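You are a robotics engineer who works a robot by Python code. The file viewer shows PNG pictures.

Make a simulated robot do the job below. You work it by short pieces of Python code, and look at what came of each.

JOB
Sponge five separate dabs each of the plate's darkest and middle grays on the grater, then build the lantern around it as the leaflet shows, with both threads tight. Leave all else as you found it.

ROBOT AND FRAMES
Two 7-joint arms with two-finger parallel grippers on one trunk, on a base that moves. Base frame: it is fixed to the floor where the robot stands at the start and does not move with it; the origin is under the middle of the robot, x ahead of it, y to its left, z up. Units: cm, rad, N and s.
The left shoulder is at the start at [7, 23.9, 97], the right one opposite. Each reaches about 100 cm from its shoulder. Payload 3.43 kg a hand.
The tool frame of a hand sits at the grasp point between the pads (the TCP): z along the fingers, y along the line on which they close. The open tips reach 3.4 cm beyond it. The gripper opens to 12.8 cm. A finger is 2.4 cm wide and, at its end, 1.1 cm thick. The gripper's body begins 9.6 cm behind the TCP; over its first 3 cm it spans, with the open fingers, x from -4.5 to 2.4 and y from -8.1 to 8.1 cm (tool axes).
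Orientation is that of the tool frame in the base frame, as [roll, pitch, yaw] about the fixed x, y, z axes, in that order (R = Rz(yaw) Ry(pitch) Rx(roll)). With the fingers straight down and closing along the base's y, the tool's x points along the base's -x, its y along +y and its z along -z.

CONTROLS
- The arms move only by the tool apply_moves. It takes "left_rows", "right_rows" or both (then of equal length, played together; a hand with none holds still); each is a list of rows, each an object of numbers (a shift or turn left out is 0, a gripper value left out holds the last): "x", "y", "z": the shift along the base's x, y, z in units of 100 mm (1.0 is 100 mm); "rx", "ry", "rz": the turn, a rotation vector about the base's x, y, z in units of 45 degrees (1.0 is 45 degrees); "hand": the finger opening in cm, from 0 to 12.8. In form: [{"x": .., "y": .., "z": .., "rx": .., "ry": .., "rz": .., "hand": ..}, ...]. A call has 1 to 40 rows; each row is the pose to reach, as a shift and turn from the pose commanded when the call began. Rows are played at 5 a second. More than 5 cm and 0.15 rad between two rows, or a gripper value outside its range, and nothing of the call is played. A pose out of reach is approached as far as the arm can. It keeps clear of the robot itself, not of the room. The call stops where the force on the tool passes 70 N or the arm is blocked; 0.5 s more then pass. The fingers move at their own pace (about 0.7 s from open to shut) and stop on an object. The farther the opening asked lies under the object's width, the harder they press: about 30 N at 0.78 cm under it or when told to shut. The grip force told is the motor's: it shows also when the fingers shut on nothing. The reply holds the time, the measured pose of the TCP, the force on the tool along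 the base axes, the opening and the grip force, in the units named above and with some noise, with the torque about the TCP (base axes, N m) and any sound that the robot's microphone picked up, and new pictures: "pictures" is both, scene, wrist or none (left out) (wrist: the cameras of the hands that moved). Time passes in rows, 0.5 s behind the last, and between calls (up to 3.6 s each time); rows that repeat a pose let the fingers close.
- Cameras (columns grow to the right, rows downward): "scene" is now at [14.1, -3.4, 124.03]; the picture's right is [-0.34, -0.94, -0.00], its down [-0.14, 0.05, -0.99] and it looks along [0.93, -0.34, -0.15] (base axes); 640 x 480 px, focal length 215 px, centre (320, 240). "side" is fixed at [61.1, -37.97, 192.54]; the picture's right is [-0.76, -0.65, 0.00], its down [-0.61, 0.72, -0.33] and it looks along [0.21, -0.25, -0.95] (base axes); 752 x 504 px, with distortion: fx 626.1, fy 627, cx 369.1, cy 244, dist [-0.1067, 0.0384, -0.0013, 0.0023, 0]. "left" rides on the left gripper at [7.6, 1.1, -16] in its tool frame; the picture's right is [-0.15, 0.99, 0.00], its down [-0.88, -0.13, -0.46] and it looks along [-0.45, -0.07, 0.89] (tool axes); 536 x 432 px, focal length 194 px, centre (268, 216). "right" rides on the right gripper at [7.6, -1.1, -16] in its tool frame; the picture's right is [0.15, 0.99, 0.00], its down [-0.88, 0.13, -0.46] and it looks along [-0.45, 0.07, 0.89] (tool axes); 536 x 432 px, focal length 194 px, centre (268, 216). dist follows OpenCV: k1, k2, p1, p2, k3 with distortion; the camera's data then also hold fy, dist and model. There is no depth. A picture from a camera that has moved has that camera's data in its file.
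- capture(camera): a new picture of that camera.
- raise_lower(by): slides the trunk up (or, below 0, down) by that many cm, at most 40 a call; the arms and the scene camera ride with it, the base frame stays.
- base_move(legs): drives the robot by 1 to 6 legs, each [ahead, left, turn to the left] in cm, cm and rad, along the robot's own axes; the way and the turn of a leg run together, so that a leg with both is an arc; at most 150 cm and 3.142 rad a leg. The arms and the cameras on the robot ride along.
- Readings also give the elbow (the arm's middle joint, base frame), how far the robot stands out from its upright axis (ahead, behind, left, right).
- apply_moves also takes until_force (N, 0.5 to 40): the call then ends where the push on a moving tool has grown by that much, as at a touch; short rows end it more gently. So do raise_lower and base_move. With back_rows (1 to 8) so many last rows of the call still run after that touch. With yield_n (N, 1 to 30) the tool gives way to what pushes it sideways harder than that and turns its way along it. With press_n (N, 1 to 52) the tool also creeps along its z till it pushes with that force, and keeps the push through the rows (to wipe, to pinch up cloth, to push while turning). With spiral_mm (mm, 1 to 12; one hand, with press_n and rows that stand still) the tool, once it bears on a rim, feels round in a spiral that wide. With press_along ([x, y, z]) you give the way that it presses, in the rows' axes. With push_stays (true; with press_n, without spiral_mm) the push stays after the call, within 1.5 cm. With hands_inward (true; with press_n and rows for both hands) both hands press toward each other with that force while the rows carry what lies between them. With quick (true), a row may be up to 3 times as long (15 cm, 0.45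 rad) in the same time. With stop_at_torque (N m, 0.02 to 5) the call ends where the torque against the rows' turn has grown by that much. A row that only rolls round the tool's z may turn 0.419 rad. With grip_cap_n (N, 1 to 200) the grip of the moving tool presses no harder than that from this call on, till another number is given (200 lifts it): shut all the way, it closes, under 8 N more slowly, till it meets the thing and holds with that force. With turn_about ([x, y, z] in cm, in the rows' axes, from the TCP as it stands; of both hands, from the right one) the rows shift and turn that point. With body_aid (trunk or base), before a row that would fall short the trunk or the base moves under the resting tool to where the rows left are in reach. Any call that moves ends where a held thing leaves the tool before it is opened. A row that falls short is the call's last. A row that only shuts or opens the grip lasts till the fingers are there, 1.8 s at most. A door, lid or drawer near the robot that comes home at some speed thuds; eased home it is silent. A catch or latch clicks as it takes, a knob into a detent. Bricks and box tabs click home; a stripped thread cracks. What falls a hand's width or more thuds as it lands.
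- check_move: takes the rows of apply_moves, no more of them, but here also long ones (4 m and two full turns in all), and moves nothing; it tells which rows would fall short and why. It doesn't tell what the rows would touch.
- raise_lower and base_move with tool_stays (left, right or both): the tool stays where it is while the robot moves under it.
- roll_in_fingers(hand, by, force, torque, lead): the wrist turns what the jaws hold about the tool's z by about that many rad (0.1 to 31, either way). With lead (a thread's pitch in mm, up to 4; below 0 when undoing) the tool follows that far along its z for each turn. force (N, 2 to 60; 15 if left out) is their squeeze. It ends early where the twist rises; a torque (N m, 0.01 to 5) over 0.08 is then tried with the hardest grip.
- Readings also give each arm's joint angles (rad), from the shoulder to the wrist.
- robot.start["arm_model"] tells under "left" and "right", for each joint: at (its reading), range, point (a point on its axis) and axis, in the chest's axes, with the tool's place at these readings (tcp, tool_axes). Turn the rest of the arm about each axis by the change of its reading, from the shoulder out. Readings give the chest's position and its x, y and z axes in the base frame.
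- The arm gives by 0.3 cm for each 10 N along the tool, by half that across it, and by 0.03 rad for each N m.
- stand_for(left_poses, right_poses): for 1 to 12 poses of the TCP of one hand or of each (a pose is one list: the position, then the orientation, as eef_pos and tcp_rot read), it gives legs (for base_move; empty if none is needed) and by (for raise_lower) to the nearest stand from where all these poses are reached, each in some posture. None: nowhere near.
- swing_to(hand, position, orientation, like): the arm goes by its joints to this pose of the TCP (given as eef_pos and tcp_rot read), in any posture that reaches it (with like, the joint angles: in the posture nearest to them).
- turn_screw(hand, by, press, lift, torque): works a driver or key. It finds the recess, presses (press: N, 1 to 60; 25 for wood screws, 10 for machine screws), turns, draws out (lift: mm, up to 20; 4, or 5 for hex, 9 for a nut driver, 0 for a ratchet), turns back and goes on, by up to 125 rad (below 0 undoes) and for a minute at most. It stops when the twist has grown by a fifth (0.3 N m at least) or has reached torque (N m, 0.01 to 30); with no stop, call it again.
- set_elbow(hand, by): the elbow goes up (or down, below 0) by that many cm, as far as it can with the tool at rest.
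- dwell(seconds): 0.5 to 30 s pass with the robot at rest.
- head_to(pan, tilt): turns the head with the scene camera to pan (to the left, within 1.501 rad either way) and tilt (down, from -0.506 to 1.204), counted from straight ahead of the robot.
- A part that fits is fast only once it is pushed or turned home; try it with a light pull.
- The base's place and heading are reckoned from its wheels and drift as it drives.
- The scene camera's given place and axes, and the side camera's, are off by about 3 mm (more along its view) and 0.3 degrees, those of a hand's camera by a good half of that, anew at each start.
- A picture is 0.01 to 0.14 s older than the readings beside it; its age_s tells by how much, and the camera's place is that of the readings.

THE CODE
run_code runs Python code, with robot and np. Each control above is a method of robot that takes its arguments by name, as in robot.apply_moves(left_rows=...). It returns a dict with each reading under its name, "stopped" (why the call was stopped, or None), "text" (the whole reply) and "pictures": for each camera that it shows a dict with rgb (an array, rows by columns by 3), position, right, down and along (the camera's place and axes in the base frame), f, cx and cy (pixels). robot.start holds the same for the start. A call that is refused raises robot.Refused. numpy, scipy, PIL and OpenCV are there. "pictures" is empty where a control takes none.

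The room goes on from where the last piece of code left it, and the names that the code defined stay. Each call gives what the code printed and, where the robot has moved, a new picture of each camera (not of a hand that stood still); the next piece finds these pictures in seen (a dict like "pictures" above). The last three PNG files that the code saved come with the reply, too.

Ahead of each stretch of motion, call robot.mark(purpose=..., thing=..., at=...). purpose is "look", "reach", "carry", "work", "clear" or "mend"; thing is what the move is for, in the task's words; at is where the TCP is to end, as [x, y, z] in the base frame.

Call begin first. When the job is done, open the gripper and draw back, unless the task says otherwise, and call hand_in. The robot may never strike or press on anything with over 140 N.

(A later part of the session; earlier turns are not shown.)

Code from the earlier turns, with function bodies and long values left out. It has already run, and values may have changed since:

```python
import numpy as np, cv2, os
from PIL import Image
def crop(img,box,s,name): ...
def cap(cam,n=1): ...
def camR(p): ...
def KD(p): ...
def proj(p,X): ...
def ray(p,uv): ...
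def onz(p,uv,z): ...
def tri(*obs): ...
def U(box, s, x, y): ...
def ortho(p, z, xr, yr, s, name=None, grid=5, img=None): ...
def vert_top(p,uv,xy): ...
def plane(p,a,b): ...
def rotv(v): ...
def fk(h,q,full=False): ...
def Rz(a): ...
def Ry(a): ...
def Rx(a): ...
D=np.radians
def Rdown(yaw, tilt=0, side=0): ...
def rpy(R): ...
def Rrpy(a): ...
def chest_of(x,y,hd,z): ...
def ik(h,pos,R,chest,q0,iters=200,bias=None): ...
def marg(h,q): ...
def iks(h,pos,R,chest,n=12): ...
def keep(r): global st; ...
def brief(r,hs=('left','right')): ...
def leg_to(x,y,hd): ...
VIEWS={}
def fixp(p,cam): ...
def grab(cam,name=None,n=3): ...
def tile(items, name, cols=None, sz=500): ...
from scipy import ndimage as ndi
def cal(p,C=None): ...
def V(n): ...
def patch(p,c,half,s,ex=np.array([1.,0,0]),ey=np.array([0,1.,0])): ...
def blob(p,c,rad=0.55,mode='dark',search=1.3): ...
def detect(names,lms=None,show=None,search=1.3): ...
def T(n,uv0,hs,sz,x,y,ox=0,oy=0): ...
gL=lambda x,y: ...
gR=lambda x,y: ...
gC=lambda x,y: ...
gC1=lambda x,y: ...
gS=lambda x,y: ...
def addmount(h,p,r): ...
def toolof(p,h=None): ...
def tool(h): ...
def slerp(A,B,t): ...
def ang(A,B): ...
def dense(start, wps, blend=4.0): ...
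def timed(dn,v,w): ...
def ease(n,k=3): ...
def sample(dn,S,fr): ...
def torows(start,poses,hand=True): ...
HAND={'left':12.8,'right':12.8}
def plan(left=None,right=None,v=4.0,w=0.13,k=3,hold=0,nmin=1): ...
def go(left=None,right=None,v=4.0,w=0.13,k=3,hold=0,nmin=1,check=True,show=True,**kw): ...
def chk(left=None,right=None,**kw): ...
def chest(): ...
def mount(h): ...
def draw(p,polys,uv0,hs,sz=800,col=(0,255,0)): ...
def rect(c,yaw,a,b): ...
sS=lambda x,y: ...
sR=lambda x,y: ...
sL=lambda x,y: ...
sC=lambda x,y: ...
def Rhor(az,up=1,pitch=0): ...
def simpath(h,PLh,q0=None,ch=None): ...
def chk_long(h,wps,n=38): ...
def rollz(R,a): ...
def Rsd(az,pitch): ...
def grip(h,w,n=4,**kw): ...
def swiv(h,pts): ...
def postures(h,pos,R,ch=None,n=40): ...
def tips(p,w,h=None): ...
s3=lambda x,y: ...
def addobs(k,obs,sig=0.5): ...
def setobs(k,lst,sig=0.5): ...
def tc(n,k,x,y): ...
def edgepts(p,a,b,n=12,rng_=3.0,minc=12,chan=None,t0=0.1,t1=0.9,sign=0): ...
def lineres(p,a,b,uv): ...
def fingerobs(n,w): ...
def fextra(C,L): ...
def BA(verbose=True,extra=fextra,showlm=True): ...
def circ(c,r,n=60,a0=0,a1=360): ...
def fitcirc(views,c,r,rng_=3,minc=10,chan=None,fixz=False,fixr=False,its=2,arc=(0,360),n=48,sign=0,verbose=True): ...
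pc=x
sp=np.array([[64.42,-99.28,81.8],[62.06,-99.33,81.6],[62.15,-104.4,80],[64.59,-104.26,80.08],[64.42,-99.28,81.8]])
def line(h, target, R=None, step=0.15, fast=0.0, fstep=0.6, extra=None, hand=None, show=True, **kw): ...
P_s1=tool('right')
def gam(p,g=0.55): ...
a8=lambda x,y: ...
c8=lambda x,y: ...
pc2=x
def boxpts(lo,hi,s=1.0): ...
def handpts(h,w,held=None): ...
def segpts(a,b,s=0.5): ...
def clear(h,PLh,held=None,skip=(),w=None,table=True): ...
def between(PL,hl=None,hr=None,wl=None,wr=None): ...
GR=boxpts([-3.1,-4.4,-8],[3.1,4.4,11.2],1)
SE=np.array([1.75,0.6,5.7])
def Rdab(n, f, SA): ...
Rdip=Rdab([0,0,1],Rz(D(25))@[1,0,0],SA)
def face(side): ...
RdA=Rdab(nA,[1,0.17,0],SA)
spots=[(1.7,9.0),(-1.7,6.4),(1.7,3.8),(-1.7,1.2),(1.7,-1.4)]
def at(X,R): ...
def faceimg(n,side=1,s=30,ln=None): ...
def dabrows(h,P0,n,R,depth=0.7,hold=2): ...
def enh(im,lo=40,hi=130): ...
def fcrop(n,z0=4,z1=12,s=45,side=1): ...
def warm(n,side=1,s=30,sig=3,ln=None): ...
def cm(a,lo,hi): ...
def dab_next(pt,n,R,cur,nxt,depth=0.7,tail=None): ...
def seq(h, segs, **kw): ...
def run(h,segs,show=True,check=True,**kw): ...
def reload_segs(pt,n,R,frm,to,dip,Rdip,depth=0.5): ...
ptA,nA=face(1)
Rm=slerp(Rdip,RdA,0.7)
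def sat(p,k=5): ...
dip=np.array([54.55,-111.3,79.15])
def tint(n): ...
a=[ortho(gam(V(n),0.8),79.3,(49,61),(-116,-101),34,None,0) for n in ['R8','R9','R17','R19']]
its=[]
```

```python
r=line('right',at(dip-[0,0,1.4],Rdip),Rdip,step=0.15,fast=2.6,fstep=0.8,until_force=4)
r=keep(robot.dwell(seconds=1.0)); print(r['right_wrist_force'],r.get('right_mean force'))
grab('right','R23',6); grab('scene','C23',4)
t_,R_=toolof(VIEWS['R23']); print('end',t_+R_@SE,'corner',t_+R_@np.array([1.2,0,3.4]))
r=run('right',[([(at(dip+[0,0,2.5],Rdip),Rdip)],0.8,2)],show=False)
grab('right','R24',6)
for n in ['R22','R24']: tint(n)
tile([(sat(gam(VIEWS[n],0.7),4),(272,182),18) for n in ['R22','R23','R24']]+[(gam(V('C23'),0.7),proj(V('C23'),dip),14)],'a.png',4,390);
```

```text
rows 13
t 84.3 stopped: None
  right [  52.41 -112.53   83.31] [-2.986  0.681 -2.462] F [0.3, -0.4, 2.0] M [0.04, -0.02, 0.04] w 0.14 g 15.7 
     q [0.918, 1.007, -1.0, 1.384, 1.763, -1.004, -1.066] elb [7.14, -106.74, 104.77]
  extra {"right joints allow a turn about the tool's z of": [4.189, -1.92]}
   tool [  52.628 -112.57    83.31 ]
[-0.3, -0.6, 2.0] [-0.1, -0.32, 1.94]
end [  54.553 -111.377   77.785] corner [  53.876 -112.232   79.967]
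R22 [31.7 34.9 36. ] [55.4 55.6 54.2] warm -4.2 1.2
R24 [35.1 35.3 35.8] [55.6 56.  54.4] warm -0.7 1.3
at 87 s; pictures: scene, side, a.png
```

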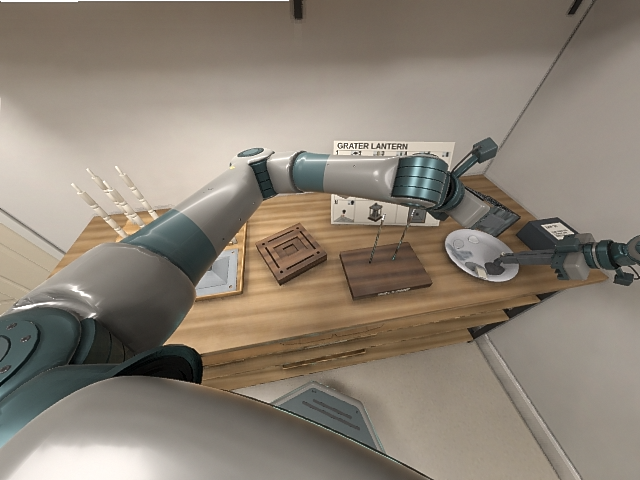

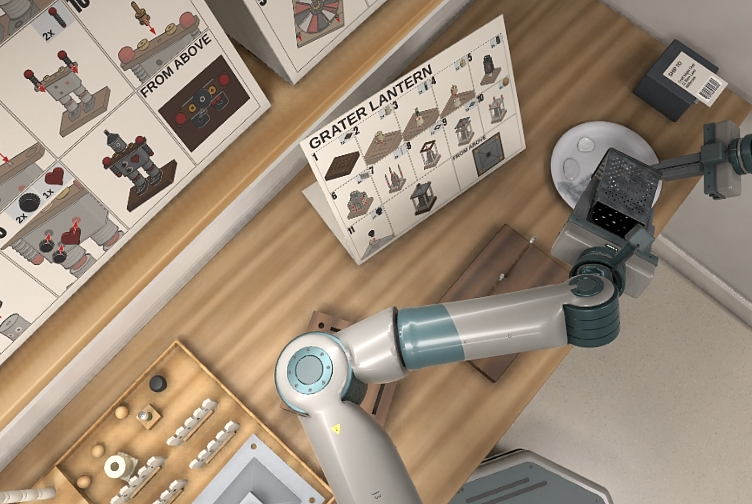

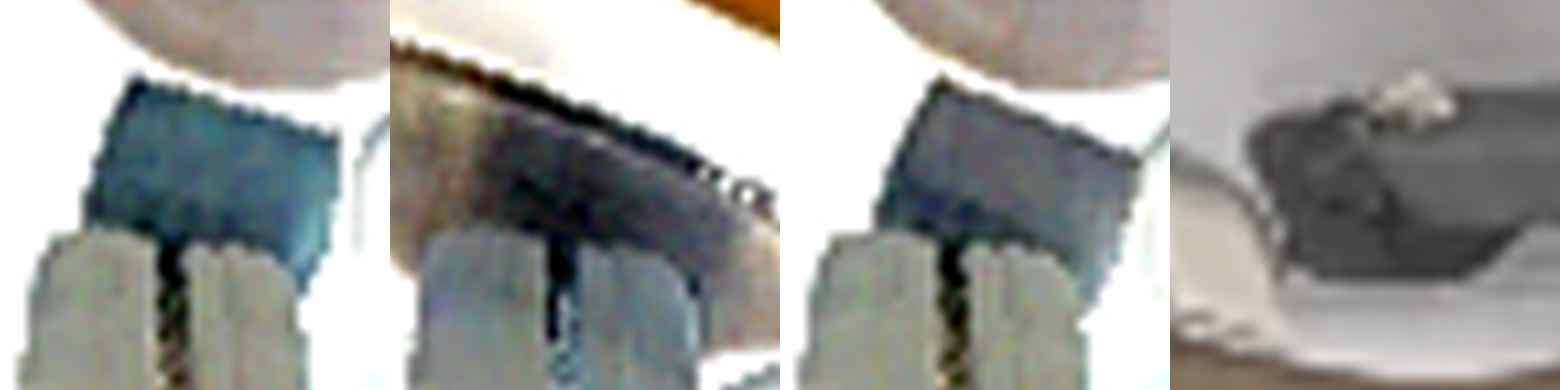

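```python
SE=np.array([1.75,0.78,5.62]); SP=boxpts(SE-[0.9,1.2,0.5],SE+[0.5,1.2,0.2],0.5)
ptA,nA=face(1)
robot.mark(purpose='work',thing='dab the darkest gray on the grater',at=at(ptA(*spots[3]),RdA).tolist())
r=run('right',[([(at(dip+[0,0,6],Rdip),Rdip),(at([54,-108.5,104],Rm),Rm,None,6),(at(ptA(*spots[3])+nA*5,RdA),RdA),(at(ptA(*spots[3])+nA*2,RdA),RdA)],4,3)],show=False)
ptA,nA=face(1)
r=dab_next(ptA,nA,RdA,spots[3],spots[4],depth=0.8)
grab('right','R25'); tint('R25')
ptA,nA=face(1)
r=dab_next(ptA,nA,RdA,spots[4],None,depth=0.8,tail=[(at(ptA(*spots[4])+nA*4.5,RdA),RdA),(at([54,-108.5,105],Rm),Rm)])
for c,n in [('left','L26'),('right','R26'),('side','S26')]: grab(c,n,8)
tint('R26')
row=[cm(warm('S26')[0],-8,5),cm(warm('S26')[0]-warm('S11')[0],-6,6),cm(warm('L26')[0]-warm('L11')[0],-6,6),cm(warm('R26')[0],-10,6),enh(faceimg('S26'),30,120)]
Image.fromarray(np.hstack(row)).save('a.png')
```

```text
t 93.2 stopped: None
  right [ 52.69 -92.82 117.26] [2.654 0.692 3.137] F [0.0, 0.3, 0.6] M [0.0, 0.02, -0.04] w 0.14 g 17.1 
     q [1.422, 1.014, -0.937, 1.874, 1.943, -1.306, 0.159] elb [9.91, -109.04, 117.1]
  extra {"right joints allow a turn about the tool's z of": [2.967, -3.142]}
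R25 [57.1 57.7 58.8] [56.8 59.2 57.5] warm -1.7 -0.7
t 96.7 stopped: None
  right [  52.22 -111.17  109.98] [ 2.843  0.727 -2.937] F [0.4, -0.3, 0.6] M [0.01, -0.02, -0.01] w 0.14 g 16.1 
     q [1.3, 1.019, -0.897, 1.391, 1.93, -1.459, -0.511] elb [9.59, -108.77, 114.48]
  extra {"right joints allow a turn about the tool's z of": [3.665, -2.443]}
R26 [60.5 60.8 60.7] [62.2 63.2 61. ] warm -0.1 1.1
at 97 s; pictures: scene, right, side, a.png
```

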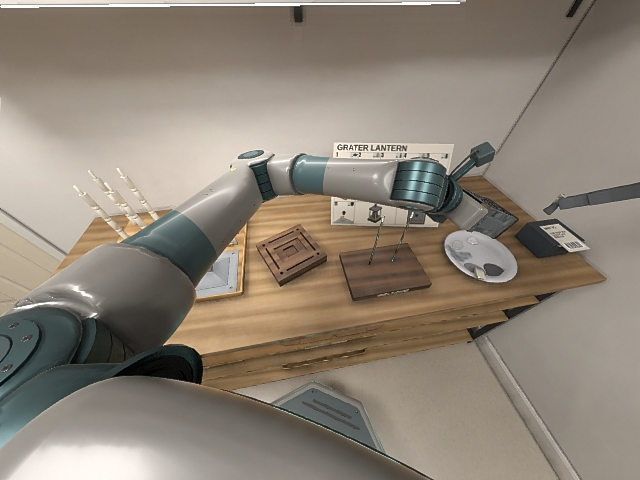

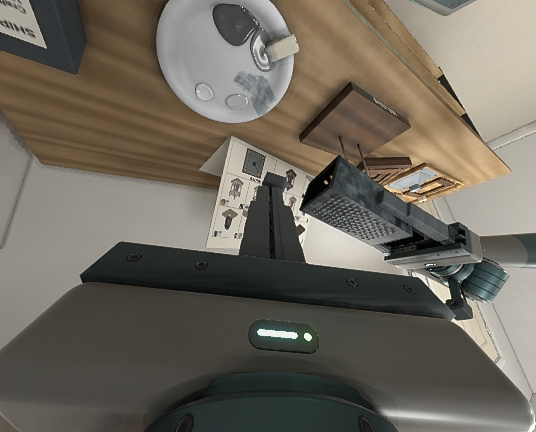

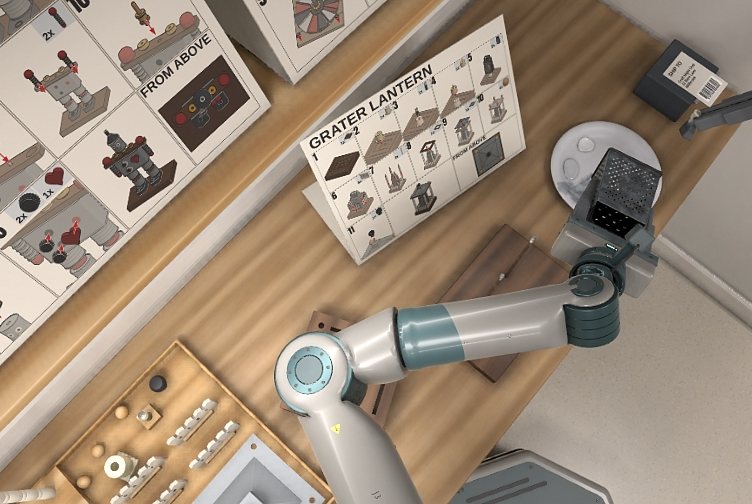

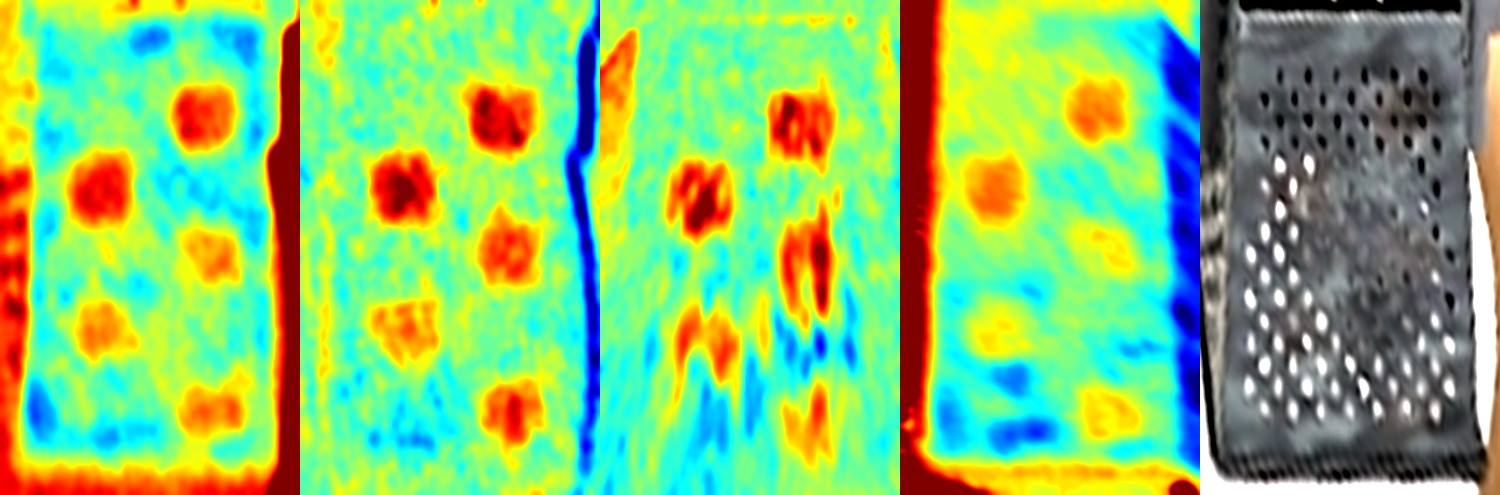

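```python
def markstats(nb,na,centres,side=1,s=30,lb=None,la=None):
    A=faceimg(nb,side,s,lb).astype(np.float32); B=faceimg(na,side,s,la).astype(np.float32)
    Z,Y=np.meshgrid(np.arange(-4.5,12,1/s),np.arange(-5,5,1/s),indexing='ij')
    ok=(np.abs(A.mean(2)-ndi.median_filter(A.mean(2),25))<9)&(np.abs(B.mean(2)-ndi.median_filter(B.mean(2),25))<9)
    for y,z in centres:
        d=np.hypot(Y-y,Z-z); mi=(d<0.75)&ok; mo=(d>1.3)&(d<2.0)&ok&(np.abs(Y)<3.6)&(Z<10.6)
        ri=B[mi].mean(0)/A[mi].mean(0); ro=B[mo].mean(0)/A[mo].mean(0)
        print((y,z),'before',A[mi].mean(0).round(1),'after',B[mi].mean(0).round(1),'ratio %',(100*(ri/ro-1)).round(1))
cen=[(2.0,9.3),(-1.5,6.5),(2.0,3.9),(-1.6,1.8),(1.8,-0.5)]
markstats('S11','S26',cen); print(); markstats('S17','S26',cen[3:]); print(); markstats('S9','S26',cen); print(); markstats('R17','R26',cen[3:]); print(); markstats('L11','L26',cen)
```

```text
(2.0, 9.3) before [56.  58.1 59.2] after [64.3 63.3 62.9] ratio % [8.6 3.1 0.5]
(-1.5, 6.5) before [60.  61.1 62. ] after [63.7 62.6 62. ] ratio % [ 1.9 -1.2 -3.7]
(2.0, 3.9) before [61.  62.6 64.4] after [67.3 66.  66.1] ratio % [ 6.4  2.2 -0.3]
(-1.6, 1.8) before [63.5 65.  66.4] after [67.5 64.8 63.5] ratio % [ 3.3 -2.7 -6.2]
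(1.8, -0.5) before [53.7 54.9 56.4] after [60.  57.7 56.5] ratio % [ 9.8  4.  -0.5]

(-1.6, 1.8) before [63.8 65.2 66.4] after [67.1 64.3 63.2] ratio % [ 5.2 -0.9 -4.2]
(1.8, -0.5) before [57.5 58.9 60.1] after [59.9 57.7 56.5] ratio % [ 3.7 -2.2 -5.9]

(2.0, 9.3) before [63.9 65.6 66.7] after [64.1 63.  62.7] ratio % [ 2.9 -0.9 -3.5]
(-1.5, 6.5) before [63.5 64.4 65.6] after [63.7 62.6 62. ] ratio % [ 2.3 -0.6 -3.2]
(2.0, 3.9) before [68.5 68.9 70.7] after [67.4 66.  66.2] ratio % [ 0.8 -2.1 -4.8]
(-1.6, 1.8) before [65.  66.8 67.9] after [67.5 64.8 63.6] ratio % [ 5.7 -0.8 -4.1]
(1.8, -0.5) before [58.2 59.8 60.9] after [60.7 58.4 57.2] ratio % [ 6.  -0.2 -4. ]

(-1.6, 1.8) before [111.5 114.  113.2] after [109.7 109.1 106.4] ratio % [-4.1 -6.4 -8. ]
(1.8, -0.5) before [101.8 104.1 103.6] after [108.8 108.6 106.4] ratio % [7.8 5.5 4.4]

(2.0, 9.3) before [73.5 74.8 74. ] after [82.2 81.7 79.9] ratio % [6.4 3.7 1.6]
(-1.5, 6.5) before [73.2 72.4 71.3] after [79.5 76.9 74.2] ratio % [ 2.9  0.8 -1.2]
(2.0, 3.9) before [72.7 74.3 75.3] after [85.4 83.8 82.1] ratio % [8.2 3.9 0.8]
(-1.6, 1.8) before [77.6 78.7 79.1] after [84.2 81.5 79.3] ratio % [ 3.3 -1.1 -3.9]
(1.8, -0.5) before [66.5 68.8 70.1] after [75.3 73.9 73.3] ratio % [ 5.2  0.4 -1.8]
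at 97 s; pictures: none, as the robot has not moved
```

```python
re=[(1.9,8.6),(-1.6,5.8),(1.9,3.2)]
ptA,nA=face(1)
robot.mark(purpose='mend',thing='dab the darkest gray on the grater',at=at(ptA(*re[0]),RdA).tolist())
r=run('right',[([(at(ptA(*re[0])+nA*5,RdA),RdA),(at(ptA(*re[0])+nA*2,RdA),RdA)],3.5,2)],show=False)
ptA,nA=face(1)
r=dab_next(ptA,nA,RdA,re[0],re[1],depth=0.8)
for c,n in [('left','L27'),('right','R27'),('side','S27')]: grab(c,n,6)
tint('R13');tint('R27')
row=[cm(warm('S26')[0]-warm('S11')[0],-6,6),cm(warm('S27')[0]-warm('S11')[0],-6,6),cm(warm('R13')[0],-10,6),cm(warm('R27')[0],-10,6)]
Image.fromarray(np.hstack(row)).save('a.png')
```

```text
t 101.2 stopped: None
  right [ 57.11 -98.35 113.88] [2.648 0.693 3.139] F [-0.4, 0.0, 0.2] M [0.03, -0.01, 0.03] w 0.14 g 16.3 
     q [1.33, 0.93, -0.901, 1.653, 1.895, -1.349, -0.035] elb [13.53, -108.33, 115.25]
  extra {"right joints allow a turn about the tool's z of": [3.142, -2.967]}
R13 [56.5 58.9 60.3] [60.8 62.7 61.7] warm -3.9 -0.8
R27 [49.7 51.  51.9] [55.9 57.6 56.4] warm -2.1 -0.5
at 101 s; pictures: scene, right, side, a.png
```

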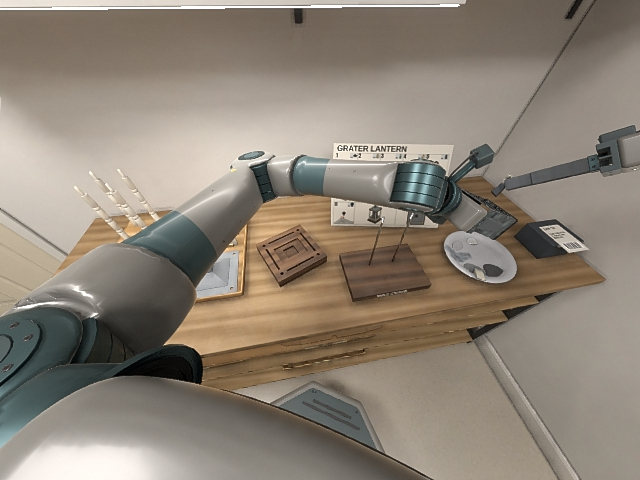

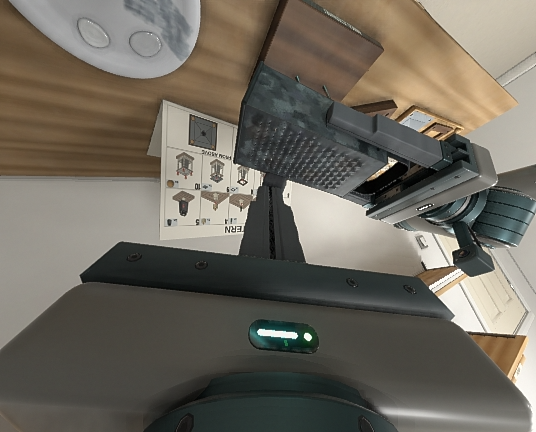

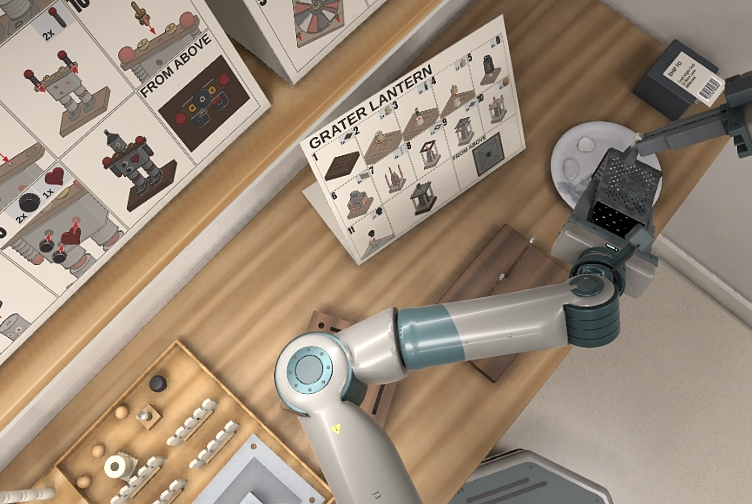

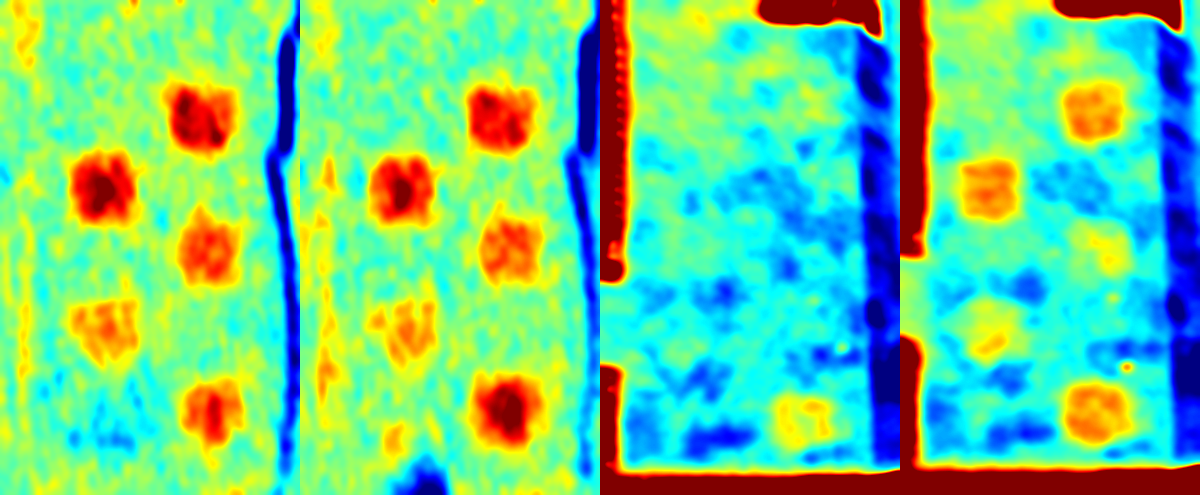

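```python
ptA,nA=face(1)
r=dab_next(ptA,nA,RdA,re[1],re[2],depth=0.8)
grab('right','R28'); tint('R28')
ptA,nA=face(1)
r=dab_next(ptA,nA,RdA,re[2],None,depth=0.8,tail=[(at(ptA(*re[2])+nA*4.5,RdA),RdA),(at([54,-108.5,105],Rm),Rm)])
for c,n in [('left','L29'),('right','R29'),('side','S29')]: grab(c,n,8)
tint('R29')
row=[cm(warm('S29')[0],-8,5),cm(warm('S29')[0]-warm('S11')[0],-6,6),cm(warm('L29')[0]-warm('L11')[0],-6,6),cm(warm('R29')[0],-10,6),enh(faceimg('S29'),30,120)]
Image.fromarray(np.hstack(row)).save('a.png')
markstats('S9','S29',cen)
```

```text
t 104.1 stopped: None
  right [ 53.08 -96.81 115.1 ] [ 2.656  0.689 -3.139] F [-0.7, -0.4, -0.4] M [-0.04, 0.02, 0.02] w 0.14 g 16.4 
     q [1.344, 1.016, -0.895, 1.778, 1.936, -1.339, 0.03] elb [10.19, -108.53, 115.65]
  extra {"right joints allow a turn about the tool's z of": [3.142, -2.967]}
R28 [58.7 60.6 61.5] [60.6 63.  61. ] warm -2.8 -0.4
t 107.4 stopped: None
  right [  52.23 -111.33  109.76] [ 2.847  0.725 -2.942] F [-0.1, 1.2, 0.3] M [-0.01, 0.0, -0.02] w 0.14 g 16.4 
     q [1.285, 1.014, -0.88, 1.391, 1.916, -1.459, -0.511] elb [9.73, -108.68, 114.49]
  extra {"right joints allow a turn about the tool's z of": [3.665, -2.443]}
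R29 [57.8 59.2 59.3] [60.7 61.7 59.6] warm -1.5 1.0
(2.0, 9.3) before [64.2 65.9 67. ] after [65.4 62.9 61.9] ratio % [ 3.4 -2.2 -5.2]
(-1.5, 6.5) before [63.6 64.5 65.6] after [65.5 62.4 61.8] ratio % [ 4.2 -1.4 -4.1]
(2.0, 3.9) before [68.4 68.8 70.7] after [68.9 65.8 65.3] ratio % [ 2.  -3.1 -6.3]
(-1.6, 1.8) before [65.4 67.3 68.3] after [67.9 65.3 64.2] ratio % [ 5.7 -0.9 -3.8]
(1.8, -0.5) before [58.2 59.7 60.9] after [61.  58.6 57.5] ratio % [ 7.   0.3 -3.6]
at 107 s; pictures: scene, right, side, a.png
```

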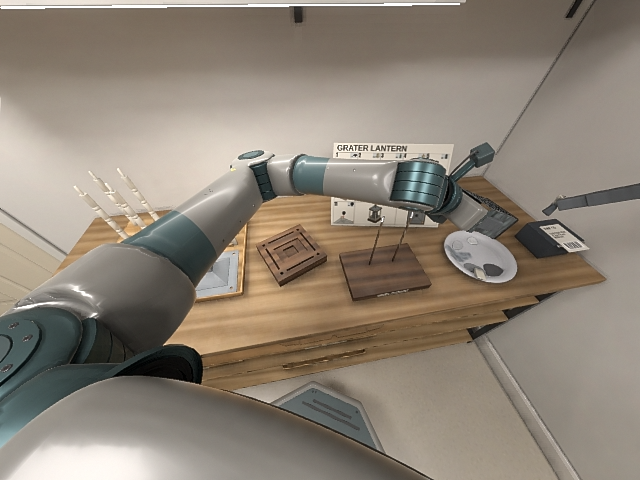

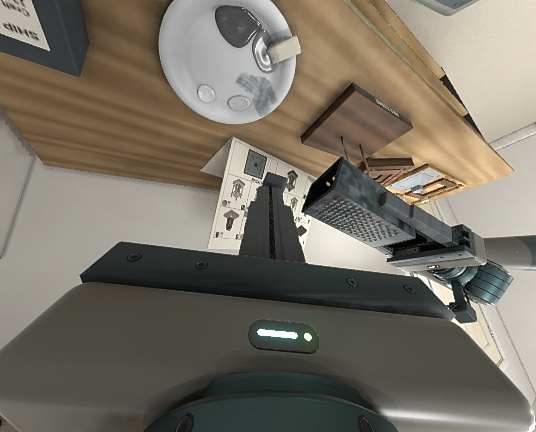

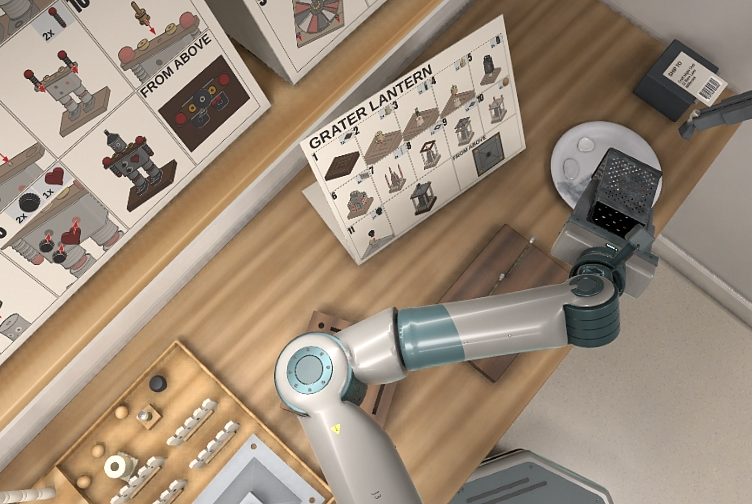

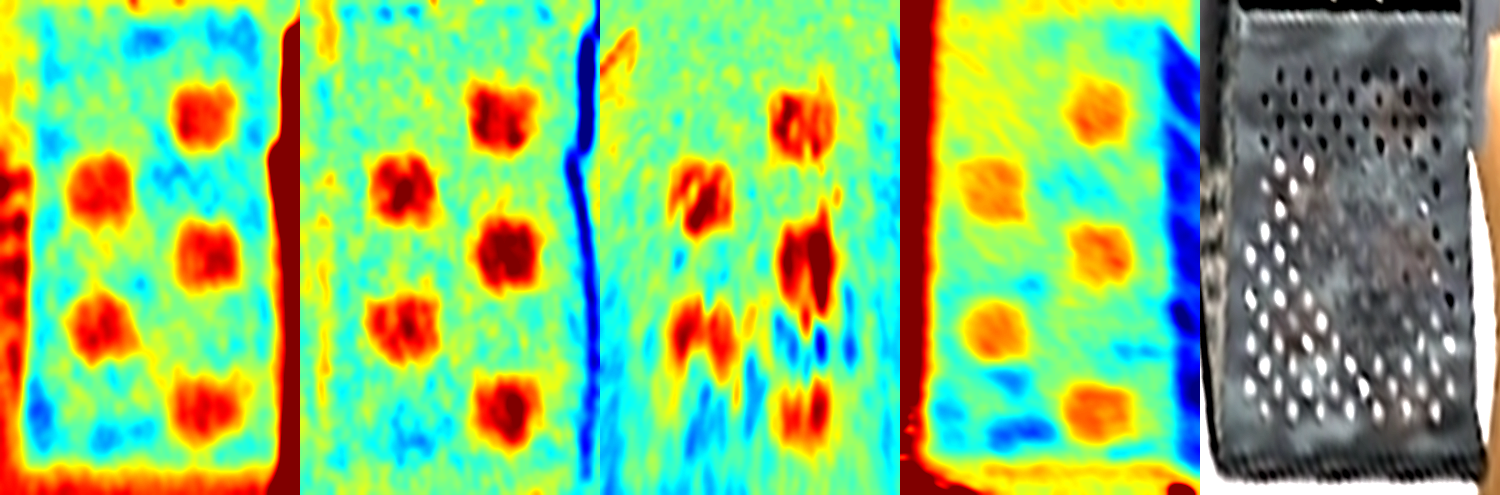

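```python
hpB=np.array([62,-69,120.]); RB=Rhor(-85,-1,28); RBm=Rsd(-82,29)
pc3=fitcirc([V('R29')],pc2[:3],11.37,chan=[-1,0,1.],fixz=True)
put1=P_s1[0]+np.array([-0.4,0.0,0.62]); Rput1=Rz(D(1.5))@P_s1[1]
lw=[((59,-79,115),RBm,None,8),(hpB,RB)]
rw=[((56,-111,98),slerp(tool('right')[1],Rput1,0.45),None,8),(put1+[0,-1.5,5],Rput1),(put1+[0,0,1.2],Rput1)]
PL=chk(left=lw,right=rw)
print(clear('left',PL['left'],GR,w=8.1),clear('right',PL['right'],SP),between(PL,GR,SP,8.1))
print(robot.check_move(**plan(left=lw,right=rw)[0])['text'])
```

```text
[  60.63  -110.258   80.41    11.408] [28] 0.024836948518145243
27 left hand would fall short: row 26, 27 (row 26: joint 6, 7 at its end (1 is at the shoulder); short by 0.1 cm and 0.436 rad; another posture of the arm reaches the last pose; with body_aid the robot looks for a place from which the rows are in reach)
{'rods': (4.1, 19)} {'table': (1.5, 26), 'rods': (9.5, 26)} (6.6, 24)
left hand would fall short: row 26, 27 (row 26: joint 6, 7 at its end (1 is at the shoulder); short by 0.1 cm and 0.436 rad; another posture of the arm reaches the last pose; with body_aid the robot looks for a place from which the rows are in reach)
at 107 s; pictures: scene, side
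```

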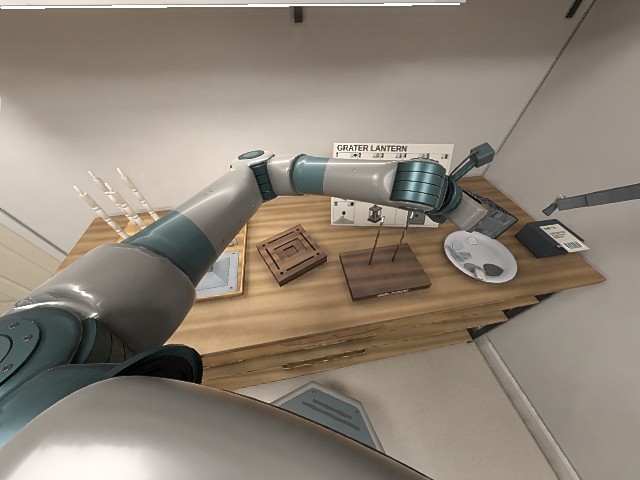

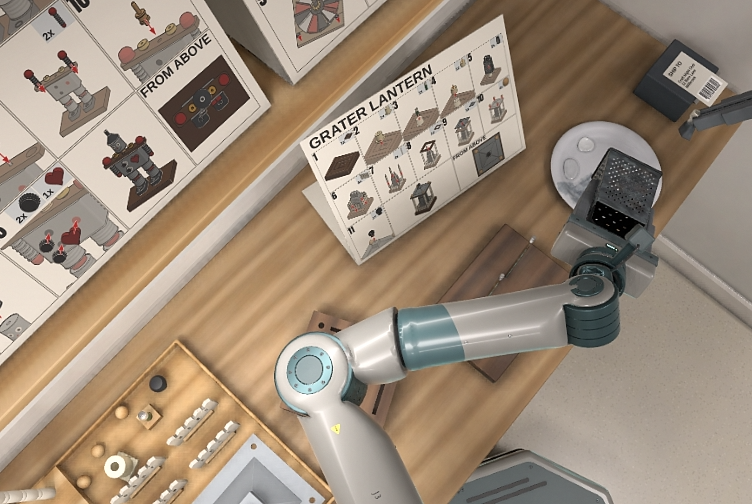

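```python
for hpB,az,pt in [((62,-70,119),-80,32),((60,-72,118),-80,35),((64,-70,118),-85,35)]:
    for rl in (-120,-135,-150,170,179):
        RB=rollz(Rhor(az,1,pt),rl); lw=[((59,-80,114),rollz(Rhor(az,1,pt),rl/2),None,8),(hpB,RB)]
        t,PLh=chk_long('left',lw,24); print(hpB,rl,'ok' if 'every' in t else t[t.find('('):][:90],-RB[:,0],clear('left',PLh,GR,w=8.1))
```

```text
(62, -70, 119) -120 ok [-0.807 -0.411  0.424] {'rods': (3.5, 19)}
(62, -70, 119) -135 ok [-0.631 -0.492  0.6  ] {'rods': (3.0, 18)}
(62, -70, 119) -150 ok [-0.413 -0.539  0.734] {'rods': (2.8, 18)}
(62, -70, 119) 170 ok [ 0.262 -0.484  0.835] {'rods': (2.8, 18)}
(62, -70, 119) 179 ok [ 0.109 -0.519  0.848] {'rods': (2.9, 17)}
(60, -72, 118) -120 ok [-0.803 -0.433  0.41 ] {'rods': (2.5, 20)}
(60, -72, 118) -135 ok [-0.626 -0.522  0.579] {'rods': (2.5, 19)}
(60, -72, 118) -150 (row 24: joint 6, 7 at its end (1 is at the shoulder); short by 0.4 cm and 0.052 rad; anot [-0.406 -0.576  0.709] {'rods': (2.9, 17)}
(60, -72, 118) 170 ok [ 0.269 -0.526  0.807] {'rods': (2.4, 19)}
(60, -72, 118) 179 ok [ 0.117 -0.562  0.819] {'rods': (2.5, 19)}
(64, -70, 118) -120 ok [-0.838 -0.361  0.41 ] {'rods': (2.6, 18)}
(64, -70, 118) -135 ok [-0.669 -0.466  0.579] {'rods': (2.3, 19)}
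(64, -70, 118) -150 ok [-0.455 -0.538  0.709] {'rods': (1.8, 18)}
(64, -70, 118) 170 ok [ 0.222 -0.548  0.807] {'rods': (1.8, 18)}
(64, -70, 118) 179 (row 24: joint 6, 7 at its end (1 is at the shoulder); short by 0.3 cm and 0.401 rad; anot [ 0.067 -0.57   0.819] {'rods': (2.0, 17)}
at 107 s; pictures: scene, side
```

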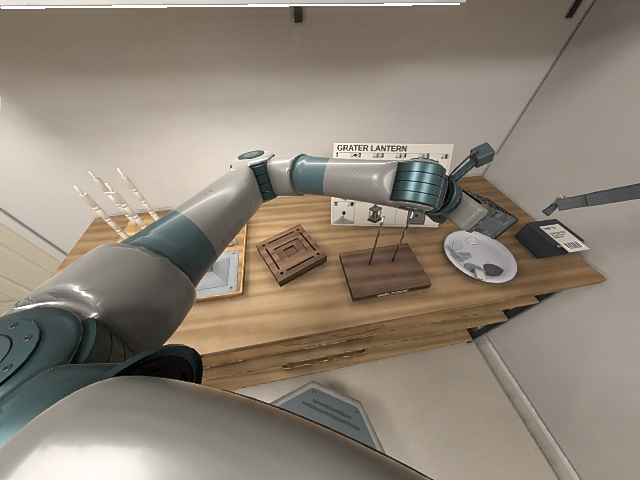

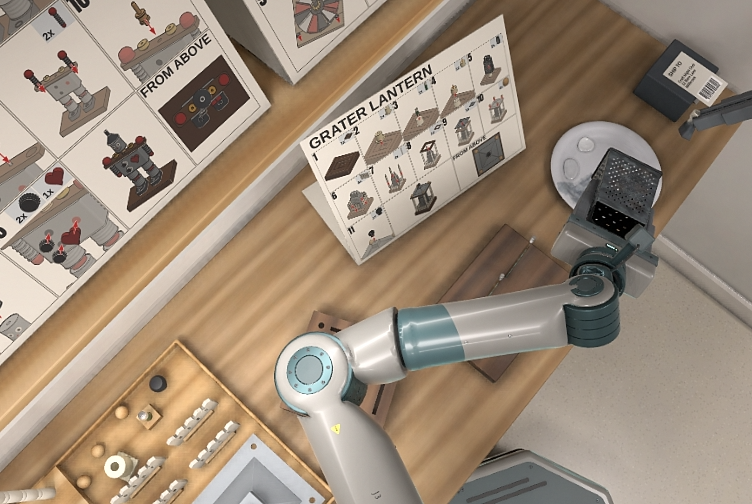

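```python
hpB=np.array([62,-70,120.5]); RB=rollz(Rhor(-80,1,31),170)
lw=[((58,-81,117),rollz(Rhor(-80,1,30),80),None,8),(hpB,RB)]
PL=chk(left=lw,right=rw,w=0.145)
print(clear('left',PL['left'],GR,w=8.1),between(PL,GR,SP,8.1))
robot.mark(purpose='carry',thing='dark sponge, back to the plate; grater, second face up',at=put1.tolist())
r=go(left=lw,right=rw,w=0.145)
for c,n in [('left','L30'),('right','R30'),('side','S30'),('scene','C30')]: grab(c,n,5)
```

```text
23 every row is in reach
{'rods': (5.2, 17)} (5.5, 20)
rows 23
t 113.3 stopped: None
  left [ 61.82 -69.9  120.64] [-2.858  1.003  2.076] F [-0.5, -0.1, -1.2] M [0.01, 0.01, 0.0] w 8.1 g 29.8 
     q [2.438, 0.616, -2.178, 2.328, -2.306, 0.483, -1.454] elb [66.43, -19.75, 146.27]
  right [  62.87 -100.62   86.1 ] [ 3.134 -0.304 -1.52 ] F [0.4, 0.3, 0.1] M [-0.01, -0.03, -0.02] w 0.14 g 16.7 
     q [1.34, 0.525, -1.471, 1.445, 1.084, -1.625, -1.269] elb [29.72, -101.85, 111.12]
  extra {"left joints allow a turn about the tool's z of": [2.094, -5.585], "right joints allow a turn about the tool's z of": [4.712, -1.745]}
at 113 s; pictures: scene, right, left, side
```

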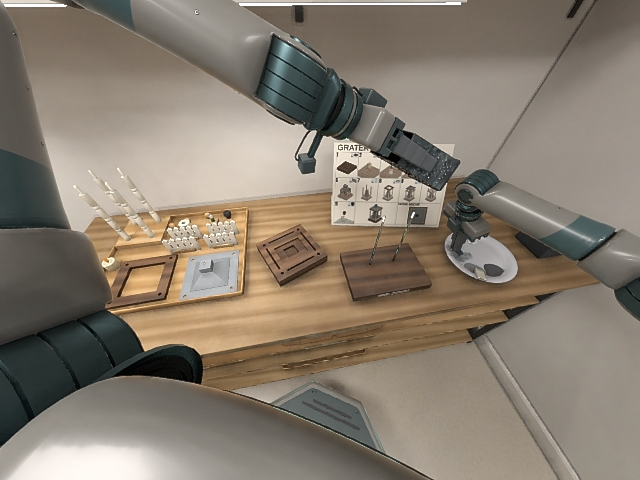

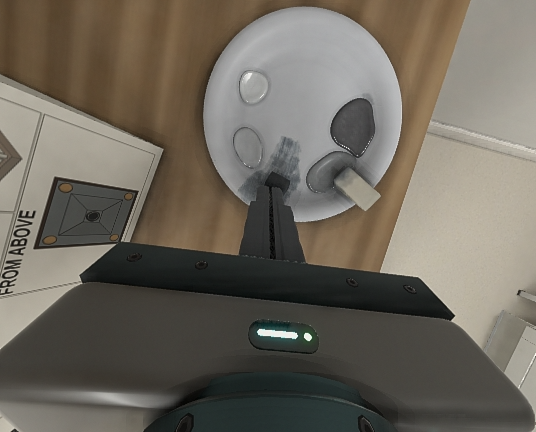

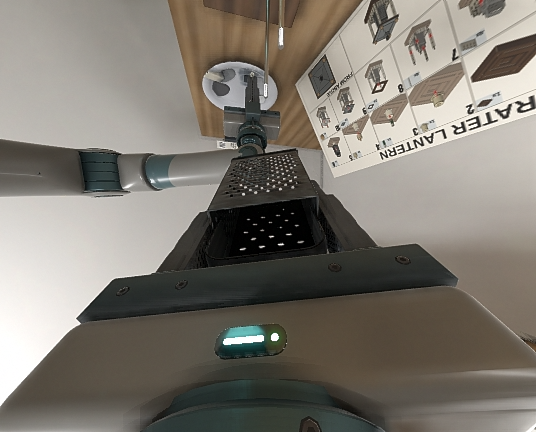

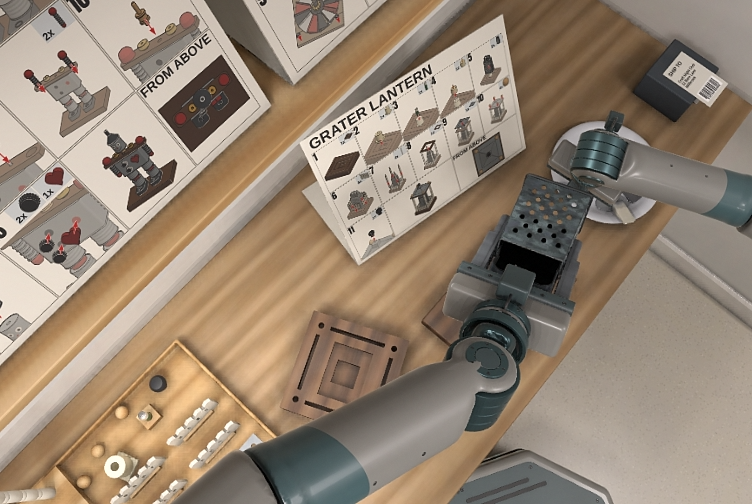

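```python
Rput1b=Rz(D(4))@Rput1
r=run('right',[([(put1,Rput1b)],0.4,1)],show=False)
robot.mark(purpose='clear',thing='dark sponge',at=(put1+[0,0,4]).tolist())
r=keep(robot.apply_moves(right_rows=[{'hand':w} for w in (0.5,0.9,1.3,1.7,2.1,2.5,2.9,3.3,3.8)])); HAND['right']=3.8; brief(r,['right'])
grab('right','R31')
r=run('right',[([(put1+[0,0,3.5],None)],1.5,2)],show=False)
grab('right','R32'); grab('scene','C32'); p=V('R32')
Image.fromarray(draw(p,[sp,circ(pc[:3],pc[3])],proj(p,[59,-104,81]),75,1200)).save('a.png')
```

```text
t 117.1 stopped: None
  right [  62.81 -100.47   84.74] [ 3.136 -0.295 -1.448] F [0.1, -1.0, -0.1] M [-0.03, -0.03, -0.04] w 3.79 g 0.1 
     q [1.323, 0.539, -1.477, 1.454, 1.075, -1.581, -1.337] elb [28.88, -101.81, 110.14]
  extra {"right joints allow a turn about the tool's z of": [4.887, -1.745], 'left_mean force': [0.19, -0.04, -0.94], 'right_mean force': [-0.06, -0.11, 0.14]}
at 118 s; pictures: scene, right, side, a.png
```

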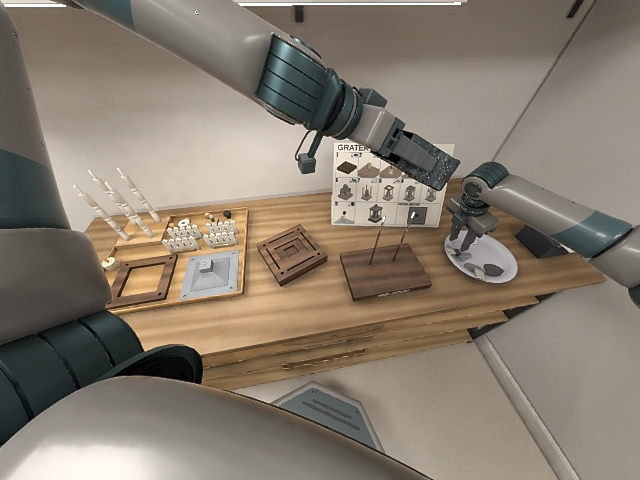

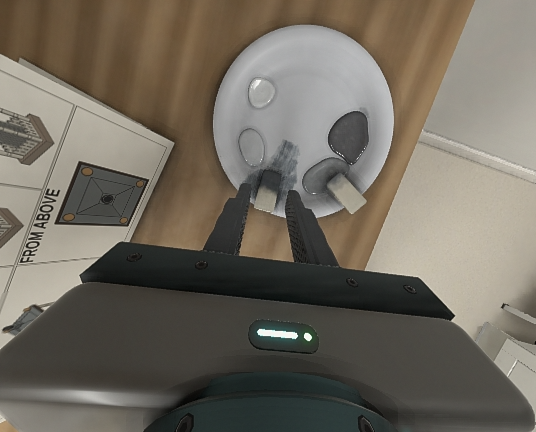

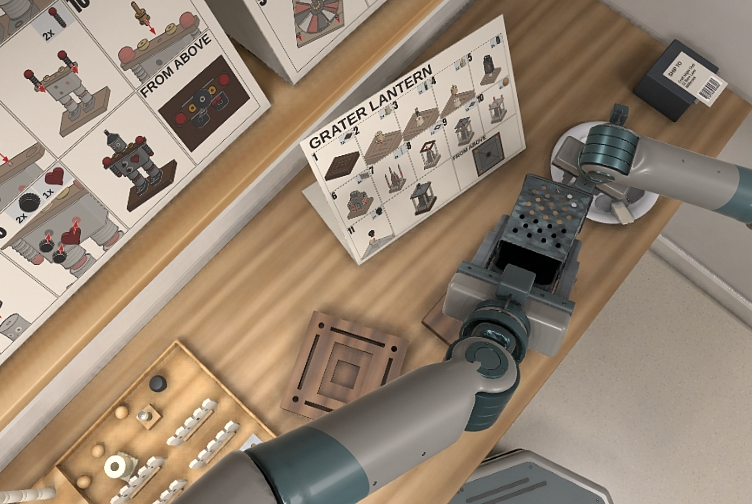

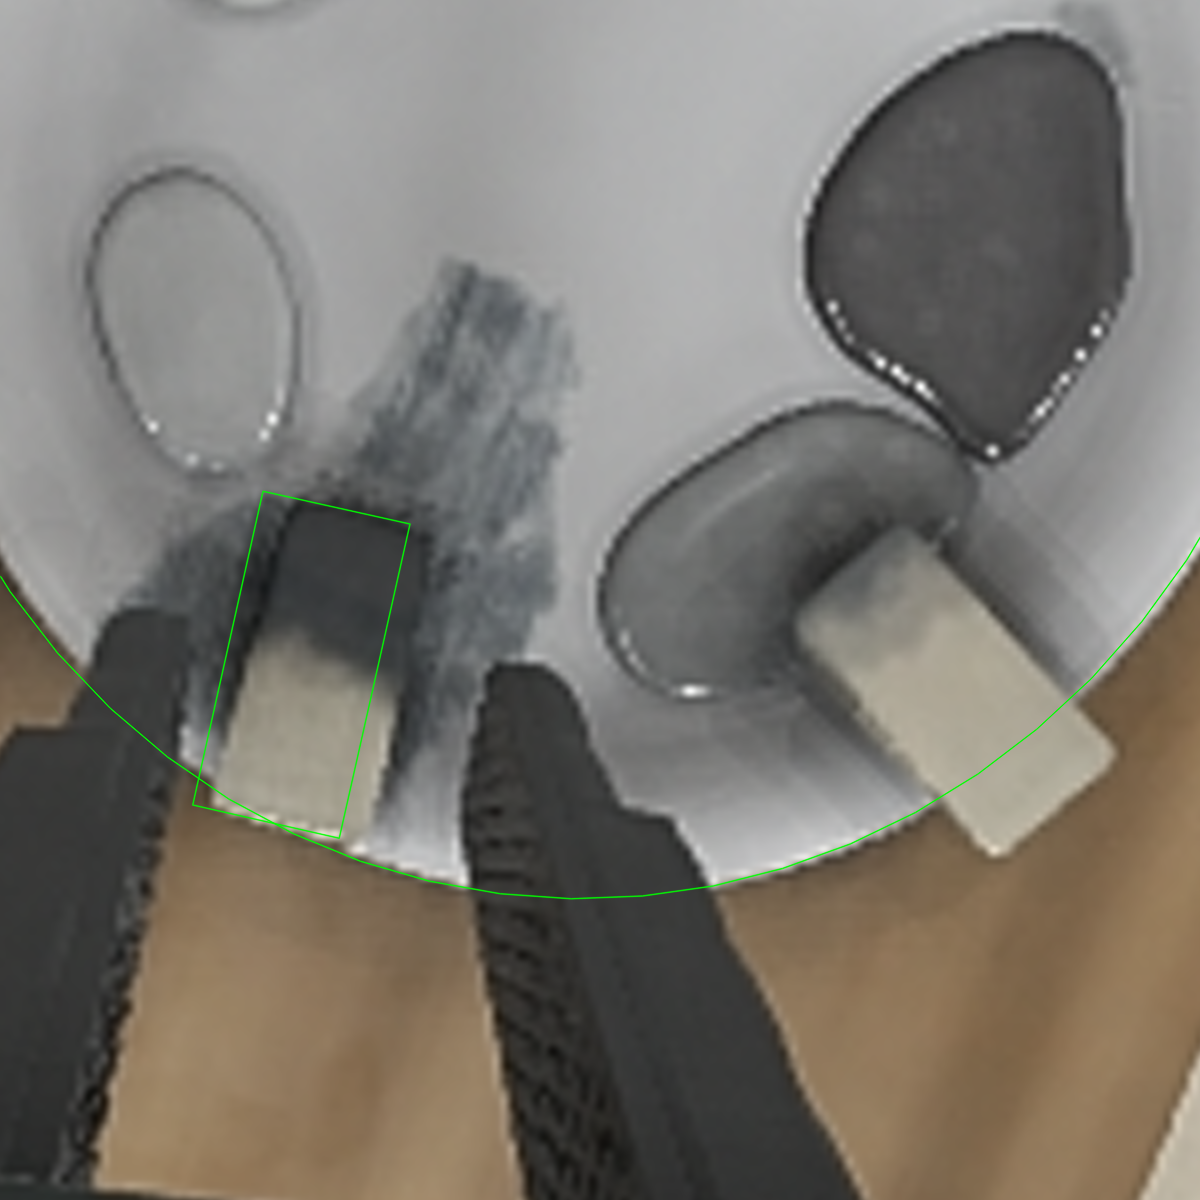

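```python
q32=lambda x,y:T('R32',proj(V('R32'),[59,-104,81]),75,1200,x,y)
g={'bl':[55.6,-104.3,80.7],'br':[54.0,-106.2,80.5],'tl':[51.9,-101.8,82.1],'tr':[50.3,-103.7,82.2]}
cs=[(n,proj(V(n),[53,-104,81]),hs) for n,hs in [('R24',32),('R29',26),('R9',32),('R20',32)]]
Image.fromarray(np.vstack([np.hstack([draw(gam(V(n),0.8),[[v] for v in g.values()],uv,hs,600) for n,uv,hs in cs[i:i+2]]) for i in (0,2)])).save('a.png')
for k,(x,y,z) in {'bl':(795,622,80.8),'br':(908,527,80.6),'tl':(997,860,82.1),'tr':(1120,757,82.2)}.items(): print(k,onz(*q32(x,y),z))
ortho(V('R32'),79.4,(48,62),(-114,-99),60,'b.png',1);
```

```text
bl [  55.771 -104.508   80.8  ]
br [  54.386 -106.452   80.6  ]
tl [  51.906 -101.722   82.1  ]
tr [  50.604 -103.775   82.2  ]
at 118 s; pictures: a.png, b.png
```

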